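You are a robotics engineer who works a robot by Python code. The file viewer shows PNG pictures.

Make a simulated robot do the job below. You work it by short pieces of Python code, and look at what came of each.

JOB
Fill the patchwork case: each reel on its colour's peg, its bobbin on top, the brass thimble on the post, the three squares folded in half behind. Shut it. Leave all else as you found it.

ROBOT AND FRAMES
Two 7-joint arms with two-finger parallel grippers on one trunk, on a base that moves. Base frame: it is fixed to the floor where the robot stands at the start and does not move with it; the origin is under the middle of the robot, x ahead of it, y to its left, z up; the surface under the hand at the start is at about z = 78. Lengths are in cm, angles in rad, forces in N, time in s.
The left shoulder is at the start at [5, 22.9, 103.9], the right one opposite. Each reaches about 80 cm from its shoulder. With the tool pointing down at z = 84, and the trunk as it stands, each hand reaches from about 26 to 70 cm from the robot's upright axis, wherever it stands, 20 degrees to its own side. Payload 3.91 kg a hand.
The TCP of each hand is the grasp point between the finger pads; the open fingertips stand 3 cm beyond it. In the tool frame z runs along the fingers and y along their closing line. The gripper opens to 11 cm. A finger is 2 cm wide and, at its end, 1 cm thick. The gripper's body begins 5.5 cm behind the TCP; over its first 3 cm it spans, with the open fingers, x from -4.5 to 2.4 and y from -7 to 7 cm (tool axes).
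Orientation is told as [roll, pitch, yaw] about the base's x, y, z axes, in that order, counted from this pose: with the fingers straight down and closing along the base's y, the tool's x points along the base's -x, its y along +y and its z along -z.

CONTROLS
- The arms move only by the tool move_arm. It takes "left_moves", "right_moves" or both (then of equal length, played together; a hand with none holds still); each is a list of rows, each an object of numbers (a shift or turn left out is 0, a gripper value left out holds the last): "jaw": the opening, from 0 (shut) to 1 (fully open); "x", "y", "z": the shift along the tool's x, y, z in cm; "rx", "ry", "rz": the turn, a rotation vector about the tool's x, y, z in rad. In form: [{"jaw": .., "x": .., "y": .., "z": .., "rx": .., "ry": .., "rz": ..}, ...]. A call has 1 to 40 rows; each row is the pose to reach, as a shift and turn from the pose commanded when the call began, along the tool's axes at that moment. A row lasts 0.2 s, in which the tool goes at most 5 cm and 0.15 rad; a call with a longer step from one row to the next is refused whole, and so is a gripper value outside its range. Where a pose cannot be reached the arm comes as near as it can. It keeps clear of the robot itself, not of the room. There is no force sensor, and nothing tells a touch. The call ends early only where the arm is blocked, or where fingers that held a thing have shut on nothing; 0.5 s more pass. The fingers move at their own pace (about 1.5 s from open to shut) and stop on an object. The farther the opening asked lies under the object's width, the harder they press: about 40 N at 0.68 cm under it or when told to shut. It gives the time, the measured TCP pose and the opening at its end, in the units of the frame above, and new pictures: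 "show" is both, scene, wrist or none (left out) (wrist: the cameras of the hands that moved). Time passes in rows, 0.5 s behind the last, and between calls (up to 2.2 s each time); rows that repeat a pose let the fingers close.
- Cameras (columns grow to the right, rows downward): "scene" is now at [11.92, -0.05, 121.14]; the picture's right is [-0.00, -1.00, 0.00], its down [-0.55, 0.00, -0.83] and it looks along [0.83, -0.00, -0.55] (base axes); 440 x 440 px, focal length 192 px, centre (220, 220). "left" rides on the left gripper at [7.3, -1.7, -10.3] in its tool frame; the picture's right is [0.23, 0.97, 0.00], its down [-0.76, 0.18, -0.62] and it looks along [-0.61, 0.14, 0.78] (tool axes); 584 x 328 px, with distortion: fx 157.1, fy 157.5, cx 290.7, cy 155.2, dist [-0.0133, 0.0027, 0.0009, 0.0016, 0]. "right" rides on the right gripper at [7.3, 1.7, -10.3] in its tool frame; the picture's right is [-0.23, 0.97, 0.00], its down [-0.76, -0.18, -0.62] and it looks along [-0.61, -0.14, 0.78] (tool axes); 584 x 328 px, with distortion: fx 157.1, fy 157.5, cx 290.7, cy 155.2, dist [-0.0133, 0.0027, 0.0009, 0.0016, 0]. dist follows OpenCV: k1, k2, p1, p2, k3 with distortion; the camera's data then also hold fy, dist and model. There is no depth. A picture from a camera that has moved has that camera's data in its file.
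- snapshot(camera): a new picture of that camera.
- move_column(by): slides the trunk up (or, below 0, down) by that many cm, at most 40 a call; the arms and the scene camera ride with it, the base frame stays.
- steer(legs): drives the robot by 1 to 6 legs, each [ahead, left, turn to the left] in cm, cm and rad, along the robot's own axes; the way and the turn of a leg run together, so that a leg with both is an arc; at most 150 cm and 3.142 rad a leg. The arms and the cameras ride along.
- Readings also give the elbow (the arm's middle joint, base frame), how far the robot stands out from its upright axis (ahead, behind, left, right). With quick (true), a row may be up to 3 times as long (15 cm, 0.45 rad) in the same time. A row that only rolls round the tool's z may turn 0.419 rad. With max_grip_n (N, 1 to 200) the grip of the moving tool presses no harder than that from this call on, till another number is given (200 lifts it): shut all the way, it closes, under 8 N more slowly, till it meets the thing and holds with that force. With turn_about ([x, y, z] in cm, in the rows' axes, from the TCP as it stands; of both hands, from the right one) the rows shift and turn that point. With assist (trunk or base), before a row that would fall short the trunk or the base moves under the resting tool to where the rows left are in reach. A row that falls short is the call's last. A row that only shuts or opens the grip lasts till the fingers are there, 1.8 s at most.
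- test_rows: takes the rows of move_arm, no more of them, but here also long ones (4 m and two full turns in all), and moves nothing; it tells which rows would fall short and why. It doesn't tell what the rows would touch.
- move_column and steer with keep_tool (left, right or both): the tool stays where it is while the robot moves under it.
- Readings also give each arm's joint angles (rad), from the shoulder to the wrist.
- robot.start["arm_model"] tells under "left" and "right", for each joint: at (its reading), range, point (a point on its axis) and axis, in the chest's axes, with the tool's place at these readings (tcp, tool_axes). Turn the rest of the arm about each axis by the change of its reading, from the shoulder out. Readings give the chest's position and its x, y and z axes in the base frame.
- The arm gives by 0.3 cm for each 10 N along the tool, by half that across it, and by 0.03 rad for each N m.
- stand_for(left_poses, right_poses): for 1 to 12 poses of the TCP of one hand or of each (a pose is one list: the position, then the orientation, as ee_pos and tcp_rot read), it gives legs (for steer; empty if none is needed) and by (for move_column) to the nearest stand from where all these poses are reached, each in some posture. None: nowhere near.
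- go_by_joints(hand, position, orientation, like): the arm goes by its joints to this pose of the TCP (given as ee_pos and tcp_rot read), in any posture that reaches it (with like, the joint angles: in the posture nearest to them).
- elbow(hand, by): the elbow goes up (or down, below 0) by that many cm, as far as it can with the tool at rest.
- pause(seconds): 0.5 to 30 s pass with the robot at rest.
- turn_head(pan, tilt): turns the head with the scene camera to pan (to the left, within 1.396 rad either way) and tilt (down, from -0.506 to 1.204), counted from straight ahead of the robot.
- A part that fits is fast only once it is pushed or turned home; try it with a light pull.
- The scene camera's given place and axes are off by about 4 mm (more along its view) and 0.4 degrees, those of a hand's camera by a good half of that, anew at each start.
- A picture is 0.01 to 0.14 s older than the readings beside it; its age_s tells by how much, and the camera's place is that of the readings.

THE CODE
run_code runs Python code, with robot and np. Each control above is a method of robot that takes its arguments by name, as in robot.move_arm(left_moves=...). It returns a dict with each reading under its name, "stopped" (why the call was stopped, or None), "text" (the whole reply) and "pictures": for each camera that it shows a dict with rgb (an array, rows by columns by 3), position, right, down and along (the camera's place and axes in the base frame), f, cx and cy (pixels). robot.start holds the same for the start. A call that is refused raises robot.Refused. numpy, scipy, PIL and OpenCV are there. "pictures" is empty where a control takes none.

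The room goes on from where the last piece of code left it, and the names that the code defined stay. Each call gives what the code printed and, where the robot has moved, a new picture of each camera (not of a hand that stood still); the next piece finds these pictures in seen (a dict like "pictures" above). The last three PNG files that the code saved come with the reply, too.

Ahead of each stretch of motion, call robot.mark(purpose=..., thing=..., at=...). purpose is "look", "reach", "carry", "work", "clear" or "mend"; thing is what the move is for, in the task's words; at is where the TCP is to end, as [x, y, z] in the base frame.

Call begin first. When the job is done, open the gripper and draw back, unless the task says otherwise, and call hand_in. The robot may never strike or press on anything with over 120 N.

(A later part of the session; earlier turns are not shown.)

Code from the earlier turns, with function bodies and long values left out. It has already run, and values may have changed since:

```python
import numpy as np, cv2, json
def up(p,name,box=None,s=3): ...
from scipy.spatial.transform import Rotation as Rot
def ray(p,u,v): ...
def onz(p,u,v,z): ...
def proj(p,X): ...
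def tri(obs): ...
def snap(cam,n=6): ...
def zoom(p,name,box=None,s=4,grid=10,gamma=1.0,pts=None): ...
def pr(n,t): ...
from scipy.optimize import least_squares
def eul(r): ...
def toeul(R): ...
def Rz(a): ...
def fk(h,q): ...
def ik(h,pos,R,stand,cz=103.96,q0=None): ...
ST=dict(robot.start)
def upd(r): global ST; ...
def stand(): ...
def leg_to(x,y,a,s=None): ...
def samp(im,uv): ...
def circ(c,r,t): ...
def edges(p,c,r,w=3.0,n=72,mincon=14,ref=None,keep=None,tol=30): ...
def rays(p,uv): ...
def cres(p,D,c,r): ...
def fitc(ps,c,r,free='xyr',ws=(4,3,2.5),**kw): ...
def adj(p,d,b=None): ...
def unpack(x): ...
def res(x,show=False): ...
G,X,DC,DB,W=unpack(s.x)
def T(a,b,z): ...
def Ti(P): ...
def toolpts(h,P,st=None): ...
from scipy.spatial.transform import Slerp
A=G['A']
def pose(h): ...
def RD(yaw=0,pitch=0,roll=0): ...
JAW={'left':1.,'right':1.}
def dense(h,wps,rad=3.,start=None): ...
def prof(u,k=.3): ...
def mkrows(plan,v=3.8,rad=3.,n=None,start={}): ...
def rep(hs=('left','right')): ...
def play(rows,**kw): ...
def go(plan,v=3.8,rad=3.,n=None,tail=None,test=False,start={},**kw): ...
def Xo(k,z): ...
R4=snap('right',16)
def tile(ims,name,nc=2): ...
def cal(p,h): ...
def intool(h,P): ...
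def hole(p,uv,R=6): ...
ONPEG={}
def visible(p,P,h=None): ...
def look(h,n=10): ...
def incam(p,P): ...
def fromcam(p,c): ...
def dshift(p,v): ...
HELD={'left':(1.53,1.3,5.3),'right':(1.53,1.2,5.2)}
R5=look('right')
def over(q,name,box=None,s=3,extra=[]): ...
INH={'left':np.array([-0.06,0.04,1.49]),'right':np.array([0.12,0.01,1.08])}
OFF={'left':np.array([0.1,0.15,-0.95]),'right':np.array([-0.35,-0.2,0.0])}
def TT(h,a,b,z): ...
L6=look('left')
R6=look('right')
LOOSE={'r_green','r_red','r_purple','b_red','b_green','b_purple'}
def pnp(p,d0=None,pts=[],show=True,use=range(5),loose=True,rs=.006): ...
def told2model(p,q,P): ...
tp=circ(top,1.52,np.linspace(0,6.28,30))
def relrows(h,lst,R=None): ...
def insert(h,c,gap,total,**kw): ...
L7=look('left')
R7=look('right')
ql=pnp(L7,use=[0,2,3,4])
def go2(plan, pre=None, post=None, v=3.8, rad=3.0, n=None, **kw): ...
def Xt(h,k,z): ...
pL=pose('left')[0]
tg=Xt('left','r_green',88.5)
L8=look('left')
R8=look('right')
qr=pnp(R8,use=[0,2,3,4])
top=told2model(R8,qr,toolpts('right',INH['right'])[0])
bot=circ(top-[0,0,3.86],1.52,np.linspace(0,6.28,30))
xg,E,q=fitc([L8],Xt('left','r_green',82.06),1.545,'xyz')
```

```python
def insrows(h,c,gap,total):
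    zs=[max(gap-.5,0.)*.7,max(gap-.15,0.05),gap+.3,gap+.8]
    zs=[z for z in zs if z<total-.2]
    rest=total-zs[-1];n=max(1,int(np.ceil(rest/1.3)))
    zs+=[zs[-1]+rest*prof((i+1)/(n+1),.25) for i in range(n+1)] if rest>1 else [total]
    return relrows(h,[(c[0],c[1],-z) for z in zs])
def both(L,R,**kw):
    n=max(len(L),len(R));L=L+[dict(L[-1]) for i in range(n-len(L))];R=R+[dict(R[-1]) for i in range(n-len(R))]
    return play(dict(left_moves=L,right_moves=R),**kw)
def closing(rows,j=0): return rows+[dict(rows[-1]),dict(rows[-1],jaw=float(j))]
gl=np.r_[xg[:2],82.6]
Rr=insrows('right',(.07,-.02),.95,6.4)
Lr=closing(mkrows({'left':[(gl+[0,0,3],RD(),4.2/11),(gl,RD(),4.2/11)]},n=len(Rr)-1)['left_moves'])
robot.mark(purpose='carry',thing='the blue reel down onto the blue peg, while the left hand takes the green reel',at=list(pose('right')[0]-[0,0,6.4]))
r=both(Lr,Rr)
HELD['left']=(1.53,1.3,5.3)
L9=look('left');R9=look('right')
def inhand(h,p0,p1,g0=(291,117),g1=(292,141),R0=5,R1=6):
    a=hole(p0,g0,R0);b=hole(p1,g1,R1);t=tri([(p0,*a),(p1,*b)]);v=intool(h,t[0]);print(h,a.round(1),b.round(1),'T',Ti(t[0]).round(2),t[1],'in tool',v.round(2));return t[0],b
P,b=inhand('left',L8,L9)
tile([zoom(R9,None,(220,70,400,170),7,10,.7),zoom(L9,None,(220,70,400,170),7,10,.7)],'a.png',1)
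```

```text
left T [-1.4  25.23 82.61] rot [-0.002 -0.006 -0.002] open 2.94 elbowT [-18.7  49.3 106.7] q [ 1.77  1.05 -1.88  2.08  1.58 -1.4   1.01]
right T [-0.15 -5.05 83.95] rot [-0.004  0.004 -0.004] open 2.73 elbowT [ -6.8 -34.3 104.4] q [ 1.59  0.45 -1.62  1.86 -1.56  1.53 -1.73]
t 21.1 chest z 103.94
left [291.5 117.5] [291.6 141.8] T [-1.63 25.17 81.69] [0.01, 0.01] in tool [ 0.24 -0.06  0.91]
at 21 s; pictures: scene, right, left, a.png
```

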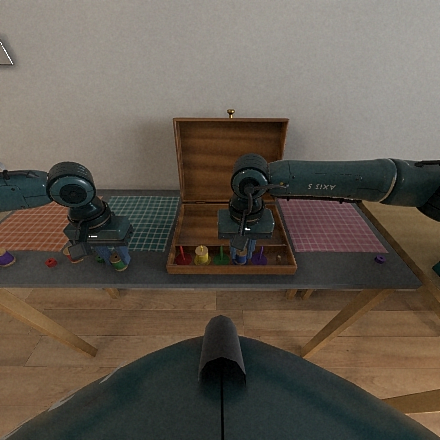

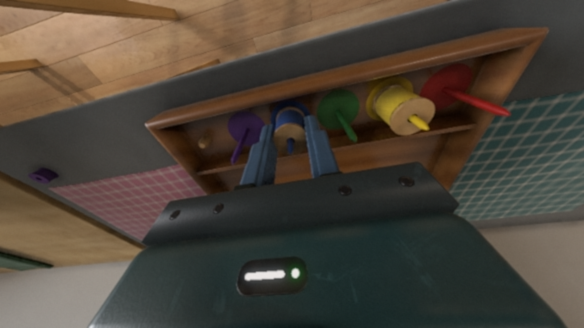

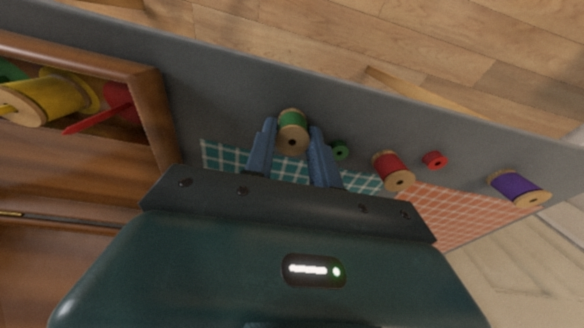

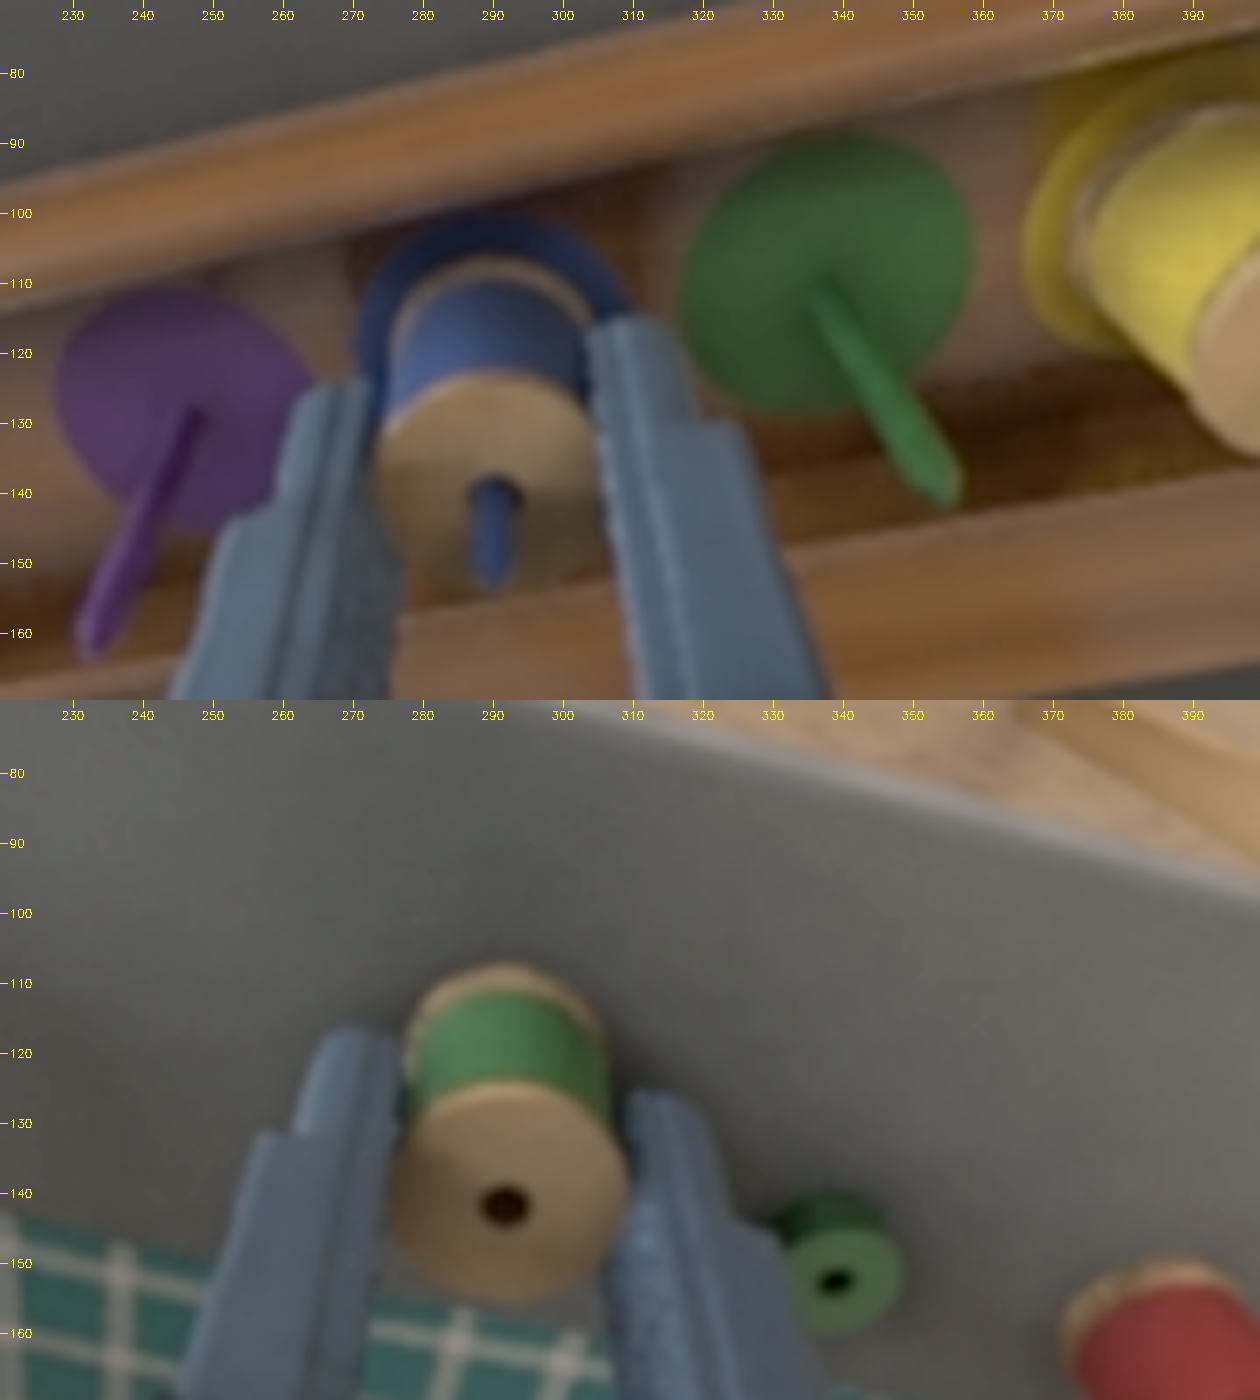

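```python
def raytool(h,p,uv,z):
    o,d=ray(p,*uv);tp,R=p['tool'];o=R.T@(o-tp);d=R.T@d;return o+d*(z-o[2])/d[2]
INH['left']=raytool('left',L9,b,1.37);print(INH['left'])
HELD['right']=None;ONPEG[3]=82.95
RB=Rz(A)@Rot.from_rotvec([-0.52,0,0]).as_matrix()@eul([0,0,-np.pi/2]);print((Rz(-A)@RB).round(2))
def tcp_for_tip(P,R): return np.array(P)-3*R[:,2]
bp=Ti(X['b_purple']);tipg=TT('right',bp[0],bp[1]-.5,78.2+.7);gb=tcp_for_tip(tipg,RB)
hb=gb-2*RB[:,2]+[0,0,3.5]
pL=pose('left')[0];pR=pose('right')[0]
hv=TT('left',-0.03,0,90.6)
pl={'left':[(np.r_[pL[:2],91.3],RD()),(hv+[0,0,.7],RD()),(hv,RD())],'right':[(pR+[0,0,6],RD()),(TT('right',0,-16,92),None),(hb,RB,3.8/11)]}
pl['right'][1]=(TT('right',0,-14,92),Slerp([0,1],Rot.from_matrix([RD(),RB]))(.2).as_matrix())
go(pl,test=True)
st=stand()
for p,R in[(hb,RB),(gb,RB)]:
    q,e,pts=ik('right',p,R,st,q0=ST['right_joint angles']);print(q.round(2),e,Ti(pts[3]).round(1),Ti(pts[5]).round(1))
```

```text
[-5.86105224e-02  1.10813405e-03  1.37000000e+00]
[[-0.    1.    0.  ]
 [ 0.87  0.   -0.5 ]
 [-0.5  -0.   -0.87]]
every row is in reach
[ 1.65  1.18 -1.69  2.   -1.93  1.89 -0.8 ] 0.00018240145563749448 [-21.8 -50.3 104.8] [  0.  -29.6 103.1]
[ 1.54  1.18 -1.74  1.97 -2.02  1.77 -0.78] 0.00020009085059927243 [-22.  -50.4 103.3] [  0.  -30.6  97.8]
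at 21 s; pictures: scene
```

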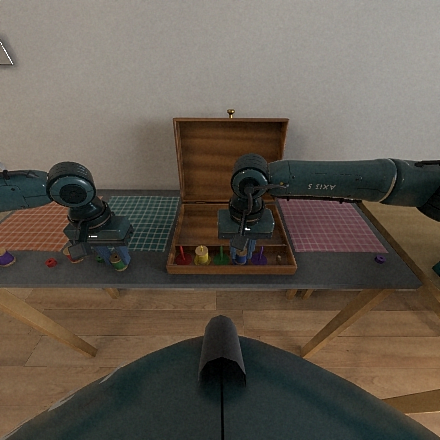

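```python
q,e,pts=ik('right',tcp_for_tip(T(0,-10.1,83.6),RB),RB,st,q0=q);print(q.round(2),e)
robot.mark(purpose='carry',thing='the green reel to the green peg, while the right hand goes to the purple bobbin',at=list(hv))
r=go2(pl,pre={'right':3.6/11},rad=2.5,v=4.1)
L10=look('left');R10=look('right')
LOOSE.discard('r_green')
ql=pnp(L10,use=[0,2,4]);b=hole(L10,(292,141));INH['left']=raytool('left',L10,b,1.37)
top=told2model(L10,ql,toolpts('left',INH['left'])[0]);print('reel top',Ti(top).round(3),b)
bot=circ(top-[0,0,3.86],1.52,np.linspace(0,6.28,30));tp=circ(top,1.52,np.linspace(0,6.28,30))
over(ql,'a.png',(200,60,380,170),7,list(bot)+list(tp))
zoom(R10,'b.png',None,2.5,20,.7)
```

```text
[ 1.63  0.27 -1.68  1.73 -1.59  1.99 -0.12] 0.00019835453143646564
left T [8.000e-02 1.100e-01 8.966e+01] rot [ 0.002  0.    -0.002] open 2.94 elbowT [ -6.2  29.3 111.8] q [ 1.84  0.26 -1.73  1.72  1.82 -1.45  1.42]
right T [ 3.000e-02 -3.909e+01  8.637e+01] rot [ 0.003 -0.518 -1.566] open 3.64 elbowT [-21.8 -50.2 105.5] q [ 1.7   1.17 -1.77  2.   -1.92  1.86 -0.79]
t 25.9 chest z 104.02
pnp [(0, 52), (2, 46), (4, 63)] pts [[-0.0, 0.7]] med 0.07 OFF [ 0.06  0.08 -0.81] rot [ 0.0039  0.0042 -0.0073] bias [ 0.32 -0.    0.2  -0.    0.16]
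reel top [3.5000e-02 7.6000e-02 8.9071e+01] [291.73717406 141.91276756]
at 26 s; pictures: scene, right, left, a.png, b.png
```

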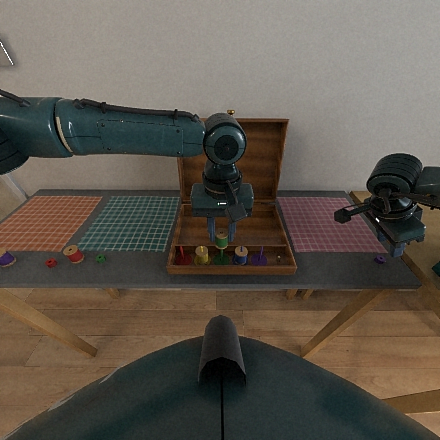

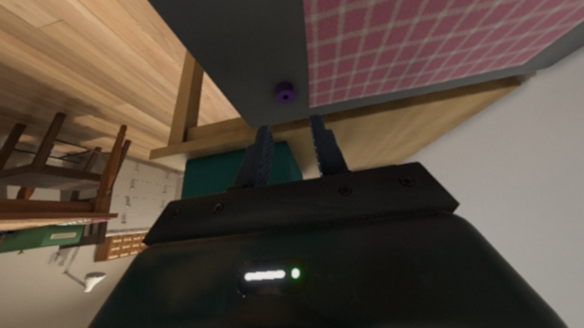

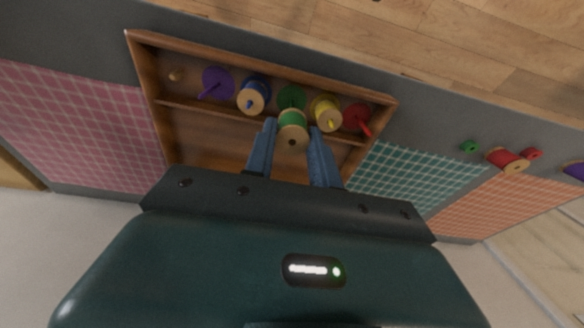

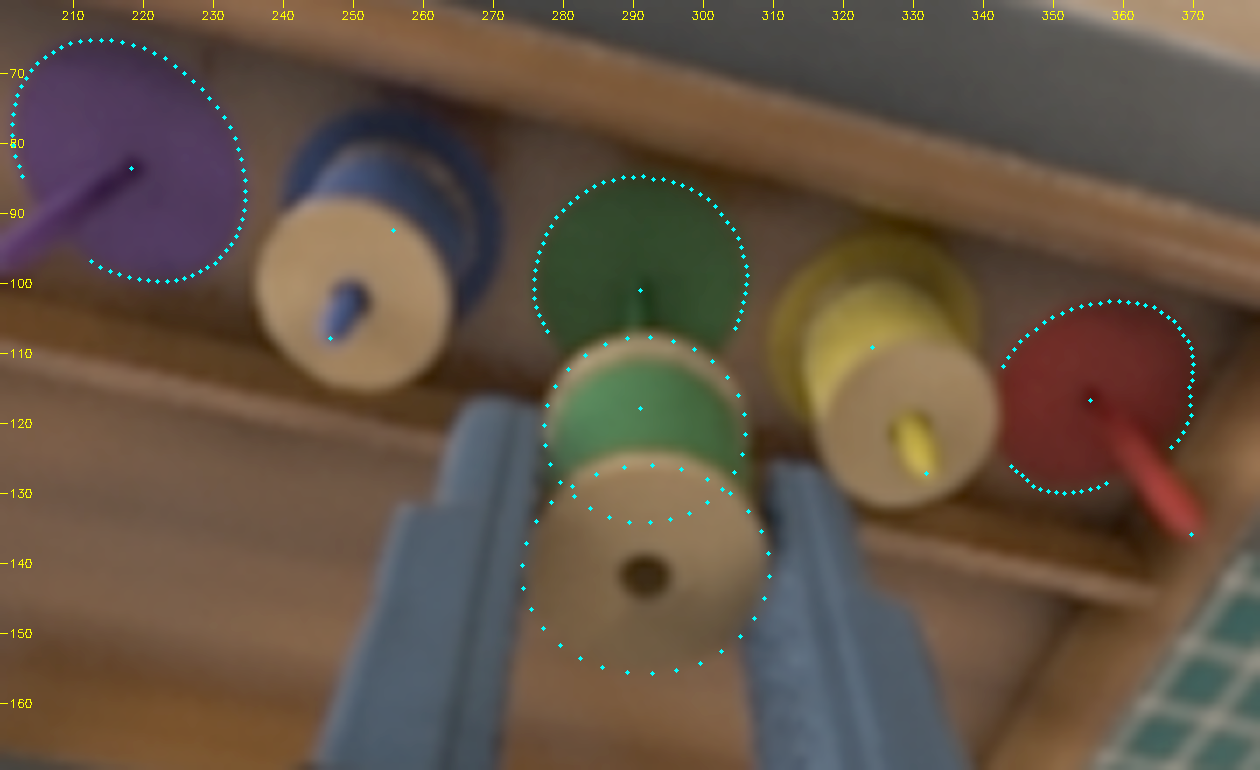

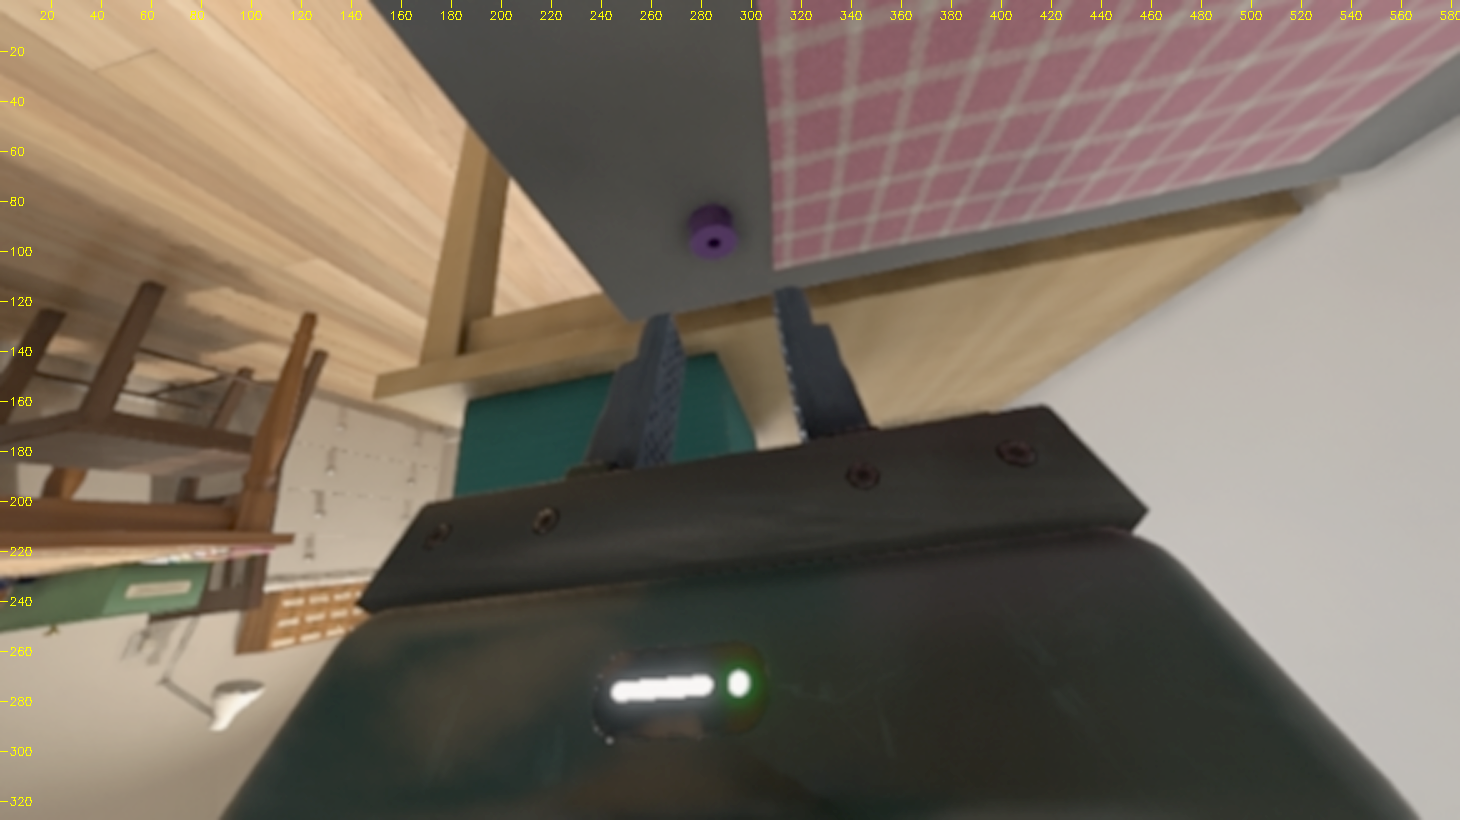

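```python
a=hole(R10,(285.3,96.7),4);b4=hole(R4,(220.5,131),4);b5=hole(R5,(205.5,155),4.5)
t=tri([(R10,*a),(cal(R4,'right'),*b4),(R5,*b5)]);print(Ti(t[0]).round(2),t[1])
t2=tri([(cal(R4,'right'),*b4),(R5,*b5)]);print(Ti(t2[0]).round(2),t2[1])
for z in(79.0,79.2,79.4,79.6): print(z,Ti(onz(R10,*a,z)).round(2))
for z in(77.8,78,78.2,78.4): print(z,'cloth corner',Ti(onz(R10,309.3,107,z)).round(2),Ti(onz(R10,523,63,z)).round(2))
x,E,q=fitc([cal(R4,'right'),R5],t2[0],1.05,'xyzr',ws=(3,2.5,2),mincon=8,tol=20);print(Ti(x[:3]).round(2),x[3],q)
x,E,q=fitc([L8,L9],Xt('left','b_green',79.4),1.05,'xyzr',ws=(3,2.5,2),mincon=8,tol=20);print(Ti(x[:3]).round(2),x[3],q)
tile([zoom(R10,None,(265,70,315,120),12,10,.6),zoom(R5,None,(182,128,232,178),12,10,.6),zoom(L9,None,(315,125,365,175),12,10,.6),zoom(L9,None,(410,135,460,185),12,10,.6)],'a.png')
```

```text
[-6.000e-02 -4.103e+01  7.929e+01] [0.0, 0.01, 0.01]
[ -0.11 -40.96  79.39] [0.01, 0.01]
79.0 [ -0.1  -41.34  79.  ]
79.2 [-7.000e-02 -4.113e+01  7.920e+01]
79.4 [-4.000e-02 -4.091e+01  7.940e+01]
79.6 [-1.000e-02 -4.069e+01  7.960e+01]
77.8 cloth corner [  2.42 -45.49  77.8 ] [ 27.32 -45.76  77.8 ]
78 cloth corner [  2.4  -45.23  78.  ] [ 26.95 -45.5   78.  ]
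78.2 cloth corner [  2.39 -44.97  78.2 ] [ 26.57 -45.24  78.2 ]
78.4 cloth corner [  2.38 -44.72  78.4 ] [ 26.19 -44.98  78.4 ]
[ -0.11 -40.94  79.4 ] 1.0062188060606418 (144, 0.06)
[ 0.64 31.19 78.49] 1.0319241003040276 (116, 0.1)
at 26 s; pictures: a.png
```

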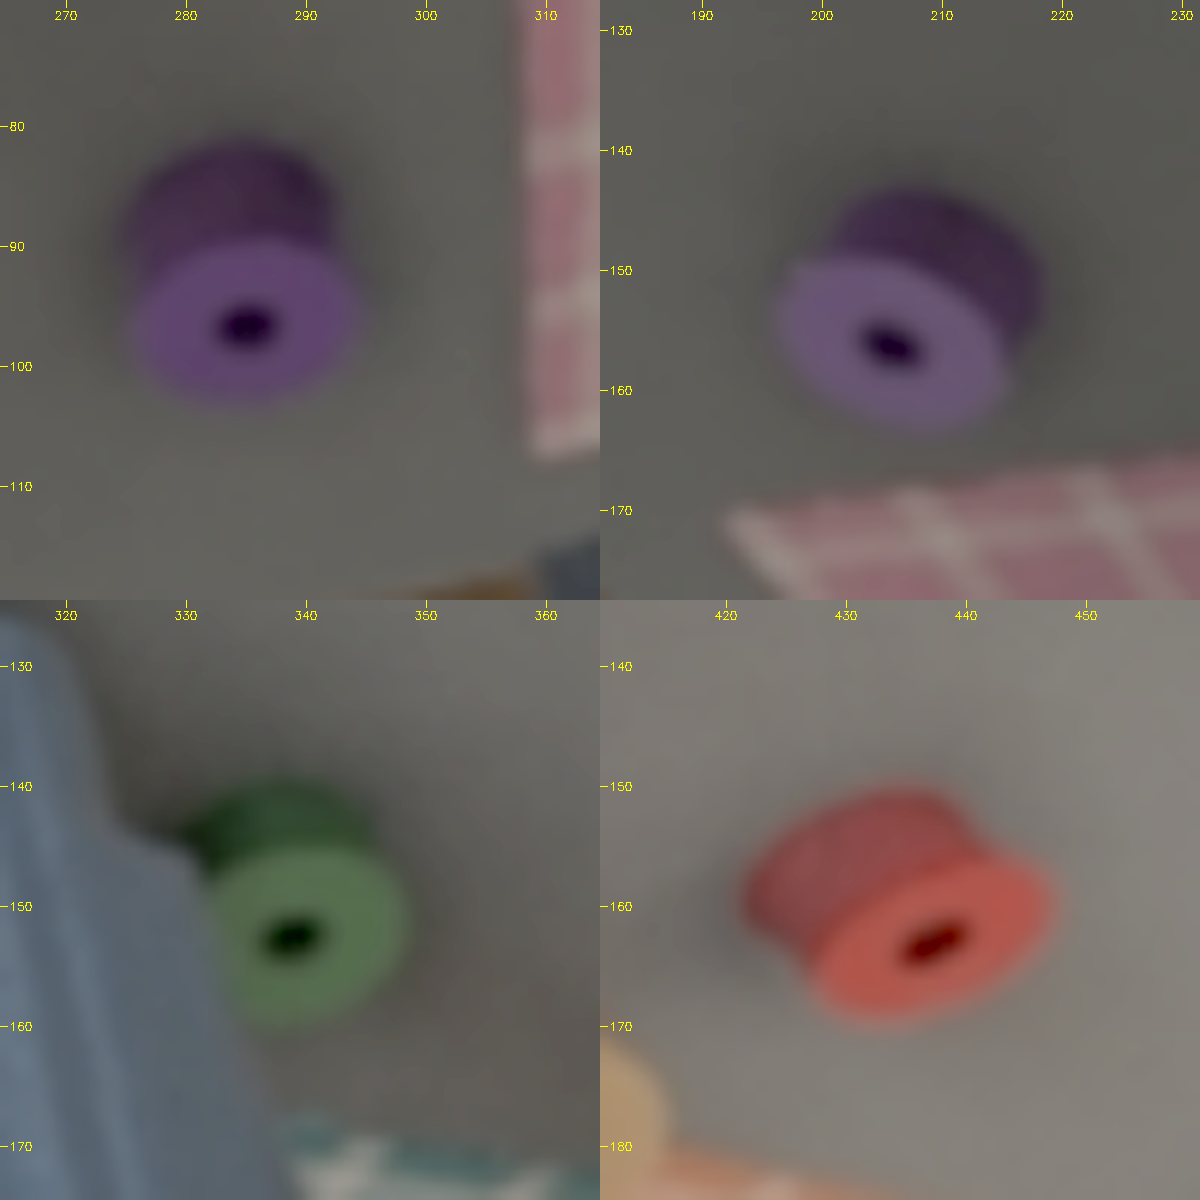

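```python
gb=tcp_for_tip(T(-.06,-41.48,78.85),RB)
Lr=insrows('left',(0,-.06),.7,6.12)
Rr=closing(mkrows({'right':[(gb+[0,0,2],RB,3.0/11),(gb,RB,3.0/11)]},n=len(Lr)-1)['right_moves'])
robot.mark(purpose='carry',thing='the green reel down onto the green peg, while the right hand takes the purple bobbin',at=list(pose('left')[0]-[0,0,6.12]))
r=both(Lr,Rr)
L11=look('left');R11=look('right')
tile([zoom(L11,None,(220,70,400,170),7,10,.7),zoom(R11,None,(220,70,400,170),7,10,.6)],'a.png',1)
```

```text
left T [5.000e-02 2.000e-02 8.351e+01] rot [0.002 0.002 0.005] open 2.94 elbowT [ -5.4  28.8 109. ] q [ 1.75  0.24 -1.82  1.73  1.72 -1.34  1.45]
right T [-3.000e-02 -4.004e+01  8.153e+01] rot [ 0.003 -0.52  -1.573] open 2.0 elbowT [-21.8 -50.3 104.3] q [ 1.63  1.18 -1.84  1.98 -1.99  1.74 -0.76]
t 29.2 chest z 103.97
at 29 s; pictures: scene, right, left, a.png
```

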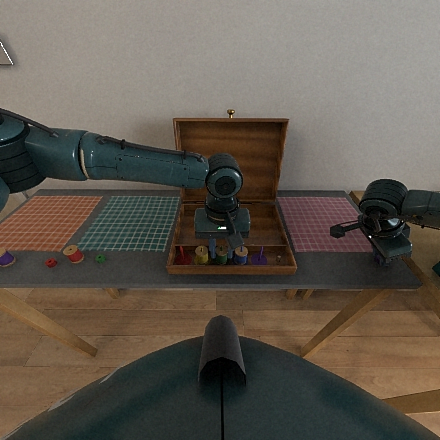

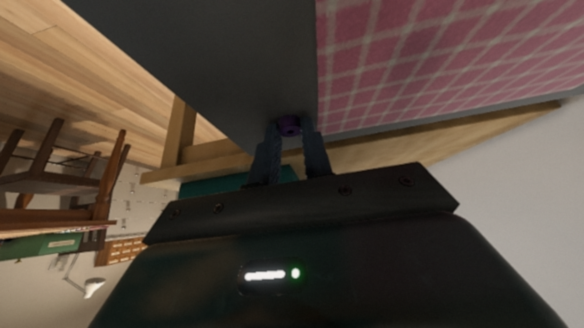

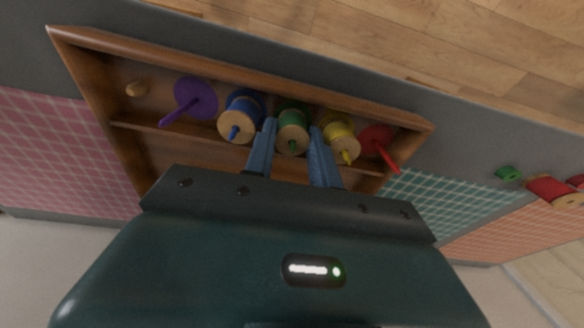

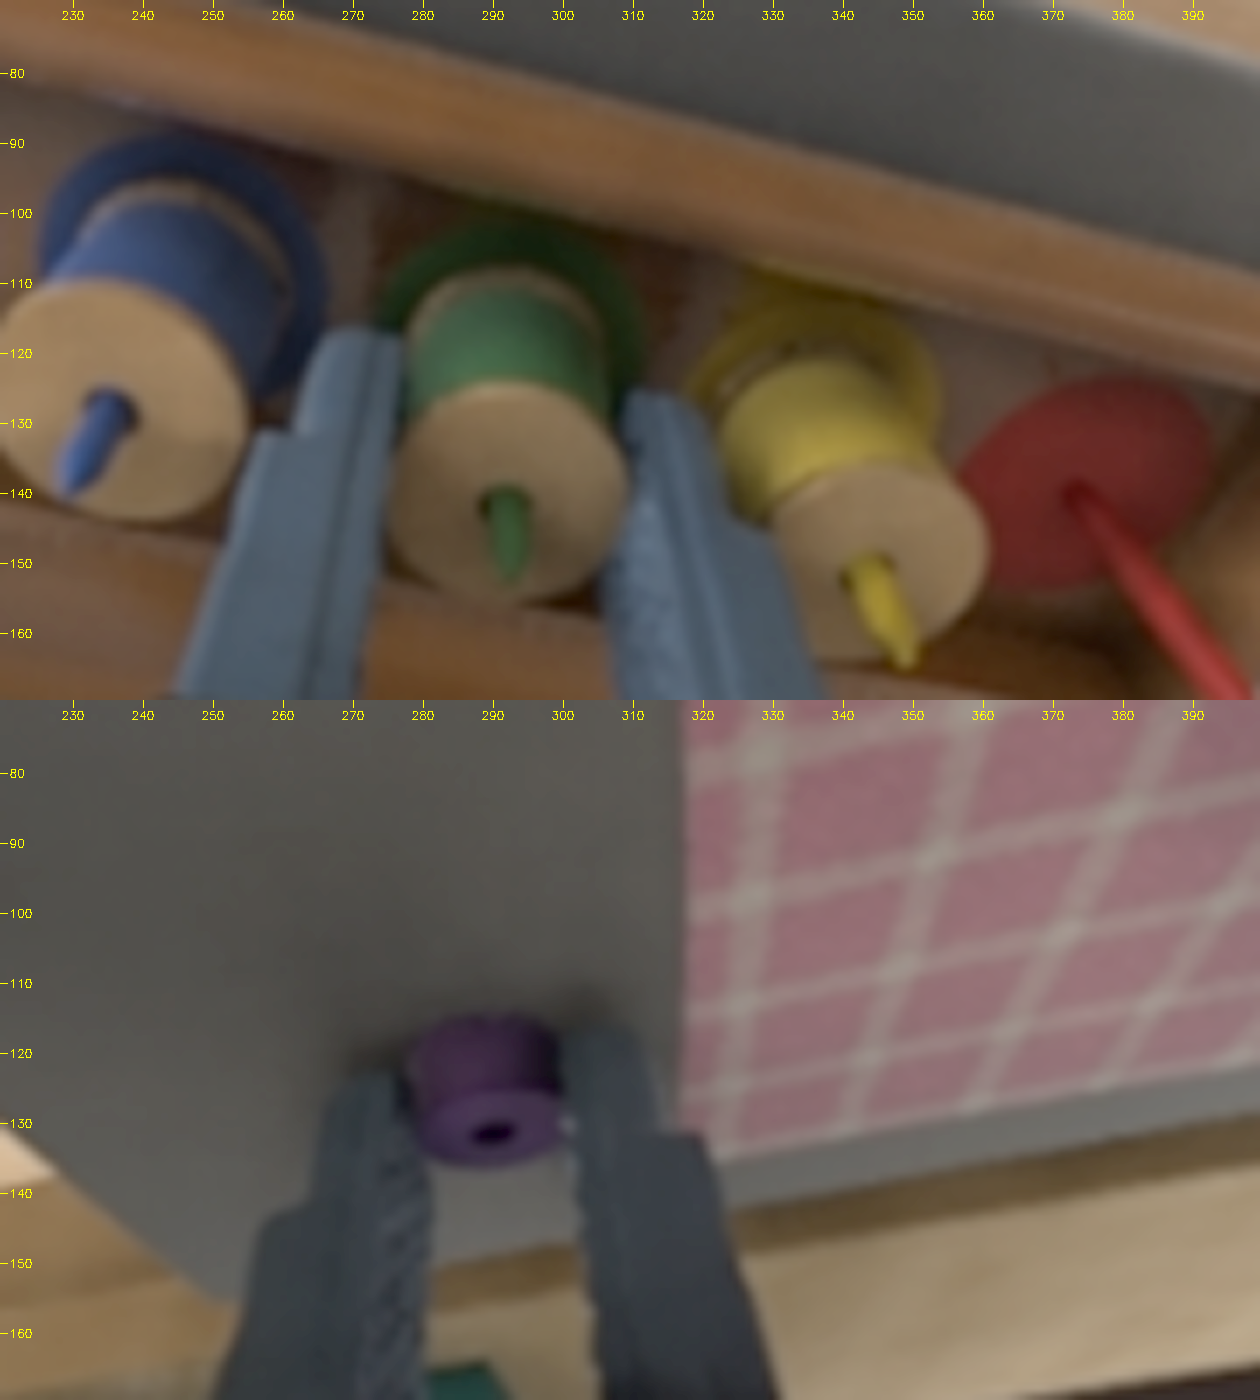

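```python
P,b=inhand('right',R10,R11,(285.3,96.7),(290,131),4,4.5)
INH['right']=intool('right',onz(R11,*b,79.33));print(INH['right'])
HELD['left']=None;ONPEG[2]=82.95
pL=pose('left')[0];tg=Xt('left','r_purple',88.5)
robot.mark(purpose='reach',thing='the purple reel',at=list(tg))
r=go2({'left':[(pL+[0,0,5.8],RD()),(tg+[0,0,1.2],RD(),4.6/11),(tg,RD())]},pre={'left':3.55/11},rad=2.5,v=4.6)
L12=look('left',16)
xg,E,q=fitc([L12],Xt('left','r_purple',82.06),1.55,'xyz');print(Ti(xg[:3]),q)
zoom(L12,'a.png',(0,130,160,260),8,10,.55)
```

```text
right [285.2  96.8] [289.9 132. ] T [  0.   -40.95  79.37] [0.05, 0.05] in tool [0.28 0.03 2.33]
[0.23216937 0.06273289 2.40235801]
left T [-0.13 54.55 87.6 ] rot [ 0.003  0.    -0.002] open 4.45 elbowT [-30.1  53.9 105. ] q [ 1.84  1.45 -1.79  1.5   1.6  -1.62  0.04]
t 34.0 chest z 103.94
[-0.3451526  54.65039421 80.97665385] (72, 0.12)
at 34 s; pictures: scene, left, a.png
```

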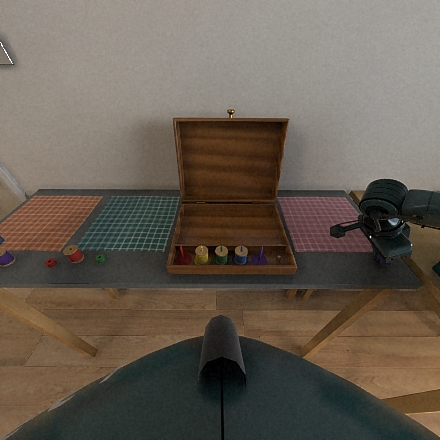

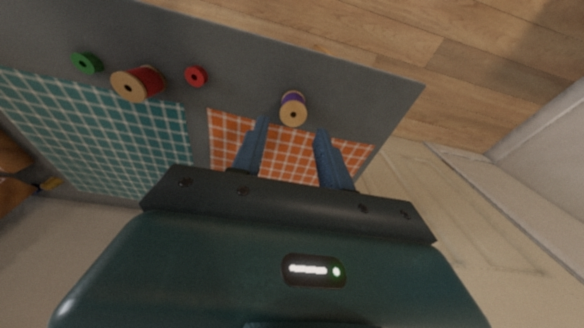

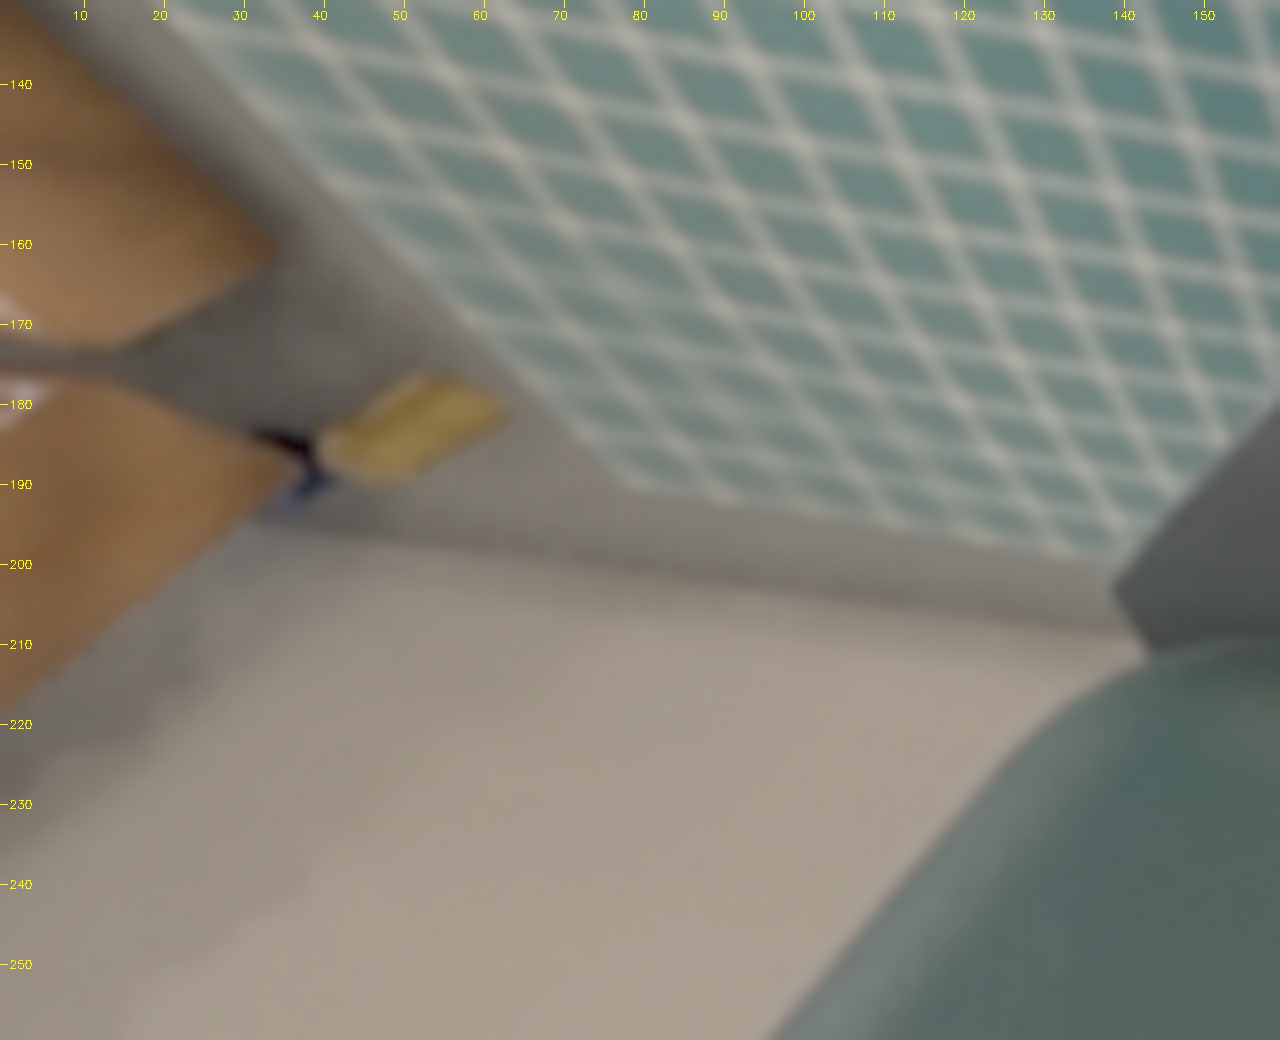

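```python
gl=np.r_[xg[:2],82.45]
robot.mark(purpose='reach',thing='the purple reel',at=list(gl))
r=play({'left_moves':closing(mkrows({'left':[(gl+[0,0,3],RD(),4.2/11),(gl,RD(),4.2/11)]},n=5)['left_moves'])})
HELD['left']=(1.53,1.3,5.3)
L13=look('left',16)
P,b=inhand('left',L12,L13,(292,115))
def sides(t): return True
x,E,q=fitc([L13],P,1.535,'xyz',ws=(2.5,2),keep=lambda t:np.cos(t-A)>.5,tol=40);print(intool('left',x[:3]),q)
tile([zoom(L13,None,(250,95,335,165),8,10,.7,E[0]),zoom(L9,None,(250,95,335,165),8,10,.7),zoom(L13,None,(0,170,85,240),8,10,.55),zoom(L13,None,(160,95,245,165),8,10,.7)],'a.png')
```

```text
left T [-0.33 54.57 82.51] rot [-0.005  0.     0.001] open 2.94 elbowT [-30.2  53.9 104.3] q [ 1.74  1.46 -1.83  1.51  1.6  -1.48  0.04]
t 36.4 chest z 103.94
left [292.9 114.2] [292.2 141.9] T [-0.57 54.58 81.6 ] [0.01, 0.01] in tool [0.24 0.01 0.91]
[-0.52183896  0.0081096   1.76707976] (22, 0.5)
at 36 s; pictures: scene, left, a.png
```

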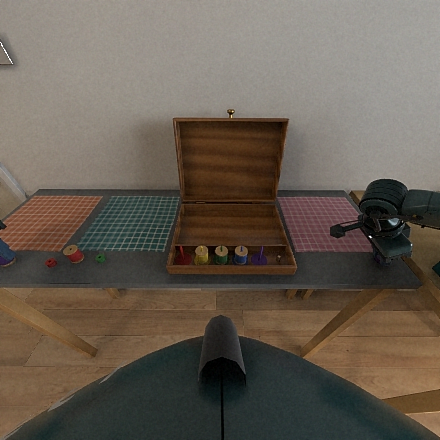

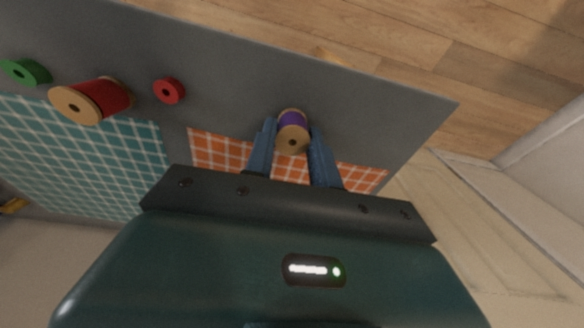

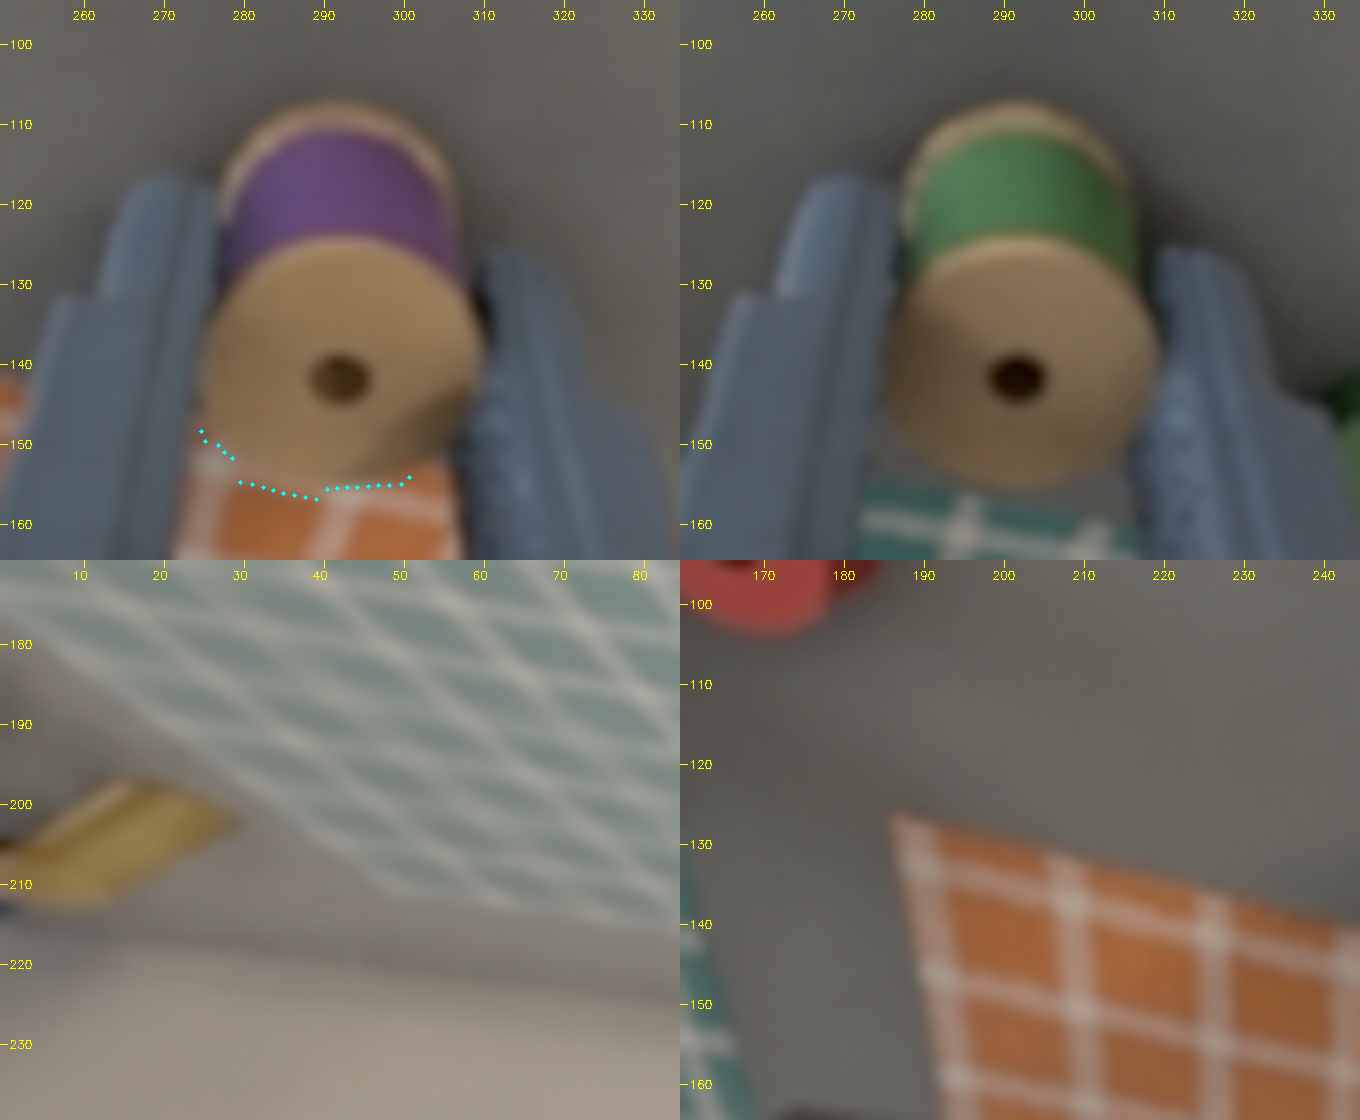

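```python
LOOSE.discard('r_purple')
pL=pose('left')[0];hv=TT('left',-0.05,-9.66,90.65)
pl={'left':[(np.r_[pL[:2],89],RD()),(TT('left',0,20,91.6),RD()),(hv+[0,0,.8],RD()),(hv,RD())]}
go(pl,test=True,v=4.6)
robot.mark(purpose='carry',thing='the purple reel to the purple peg',at=list(hv))
r=go2(pl,rad=4,v=4.6)
L14=look('left')
def reeltop(j): return T(0,(2-j)*G['s'],82.95)
ql=pnp(L14,use=[0,4]);b=hole(L14,(292,141));INH['left']=raytool('left',L14,b,1.35)
top=told2model(L14,ql,toolpts('left',INH['left'])[0]);print('reel top',Ti(top).round(3),b)
bot=circ(top-[0,0,3.86],1.52,np.linspace(0,6.28,30));tp=circ(top,1.52,np.linspace(0,6.28,30))
over(ql,'a.png',(230,65,440,175),7,list(bot)+list(tp)+[X['thim']])
```

```text
every row is in reach
left T [-3.000e-02 -9.580e+00  8.964e+01] rot [ 0.003 -0.004  0.003] open 2.94 elbowT [ -5.8  19.7 111.7] q [ 1.84 -0.06 -1.72  1.43  1.85 -1.45  1.45]
t 41.4 chest z 103.95
pnp [(0, 32), (4, 45)] pts [] med 0.06 OFF [ 0.05  0.03 -0.75] rot [ 0.0007  0.0012 -0.0028] bias [0.19 0.   0.   0.   0.11]
reel top [-2.9000e-02 -9.5430e+00  8.9033e+01] [292.10952029 142.14264215]
at 41 s; pictures: scene, left, a.png
```

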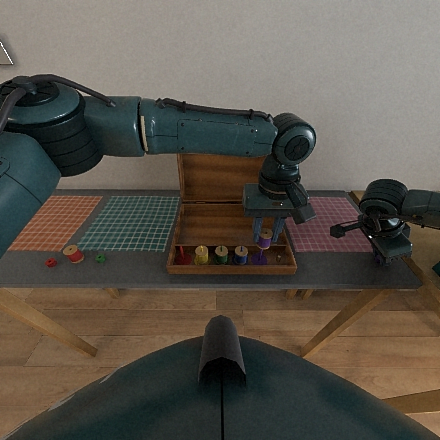

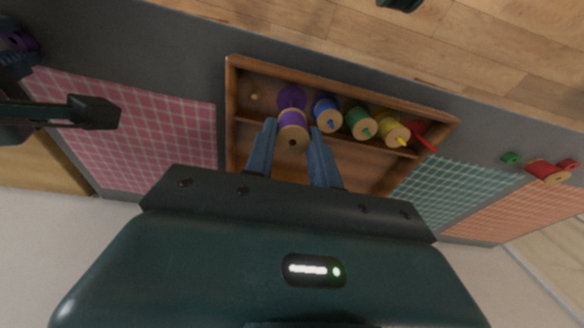

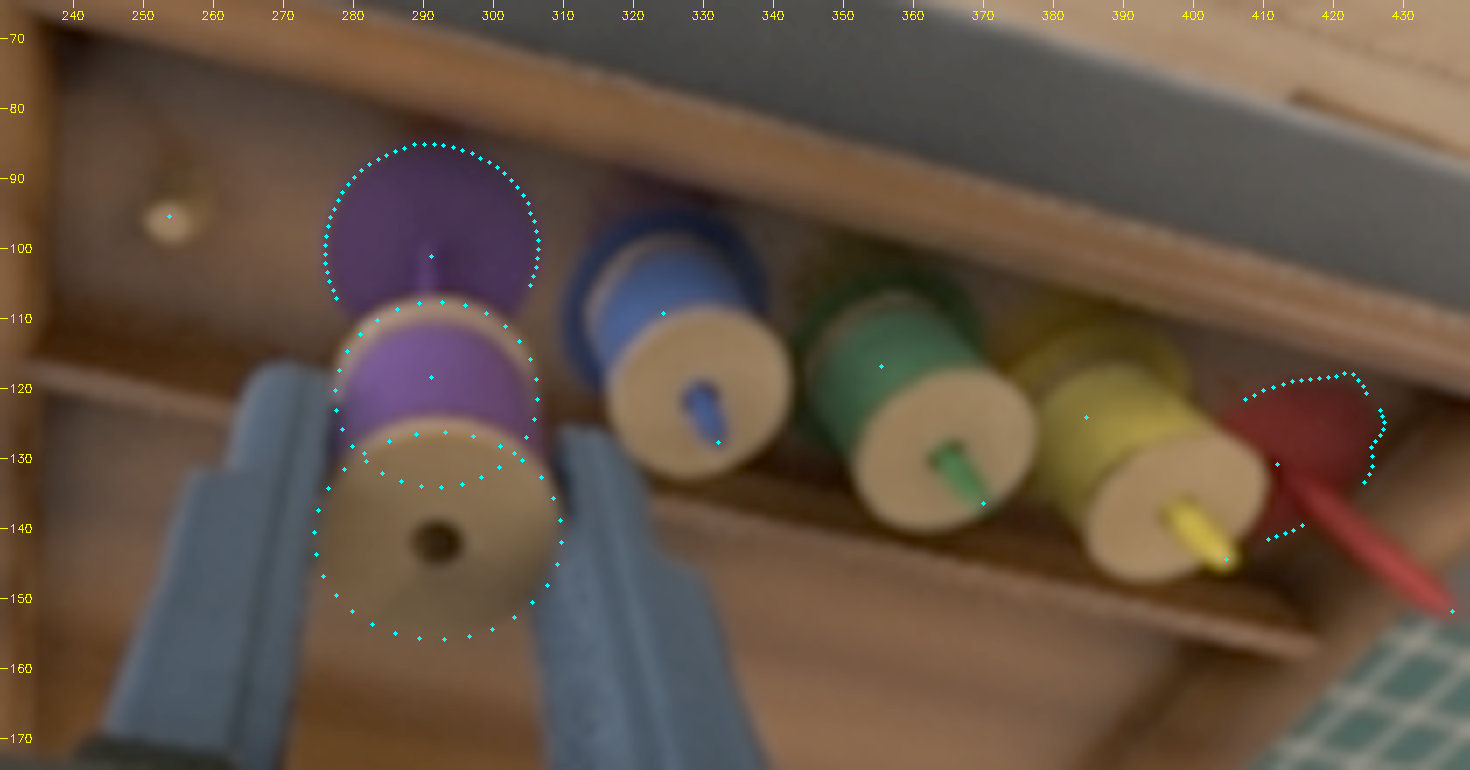

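```python
robot.mark(purpose='carry',thing='the purple reel down onto the purple peg',at=list(pose('left')[0]-[0,0,6.1]))
r=play({'left_moves':insrows('left',(.04,-.06),.7,6.1)})
L15=look('left');zoom(L15,'a.png',(200,65,410,175),7,10,.7)
```

```text
left T [-5.000e-02 -9.600e+00  8.343e+01] rot [ 0.003 -0.005  0.002] open 2.94 elbowT [ -5.2  19.4 108.3] q [ 1.73 -0.07 -1.8   1.44  1.76 -1.36  1.47]
t 43.5 chest z 103.95
at 44 s; pictures: scene, left, a.png
```

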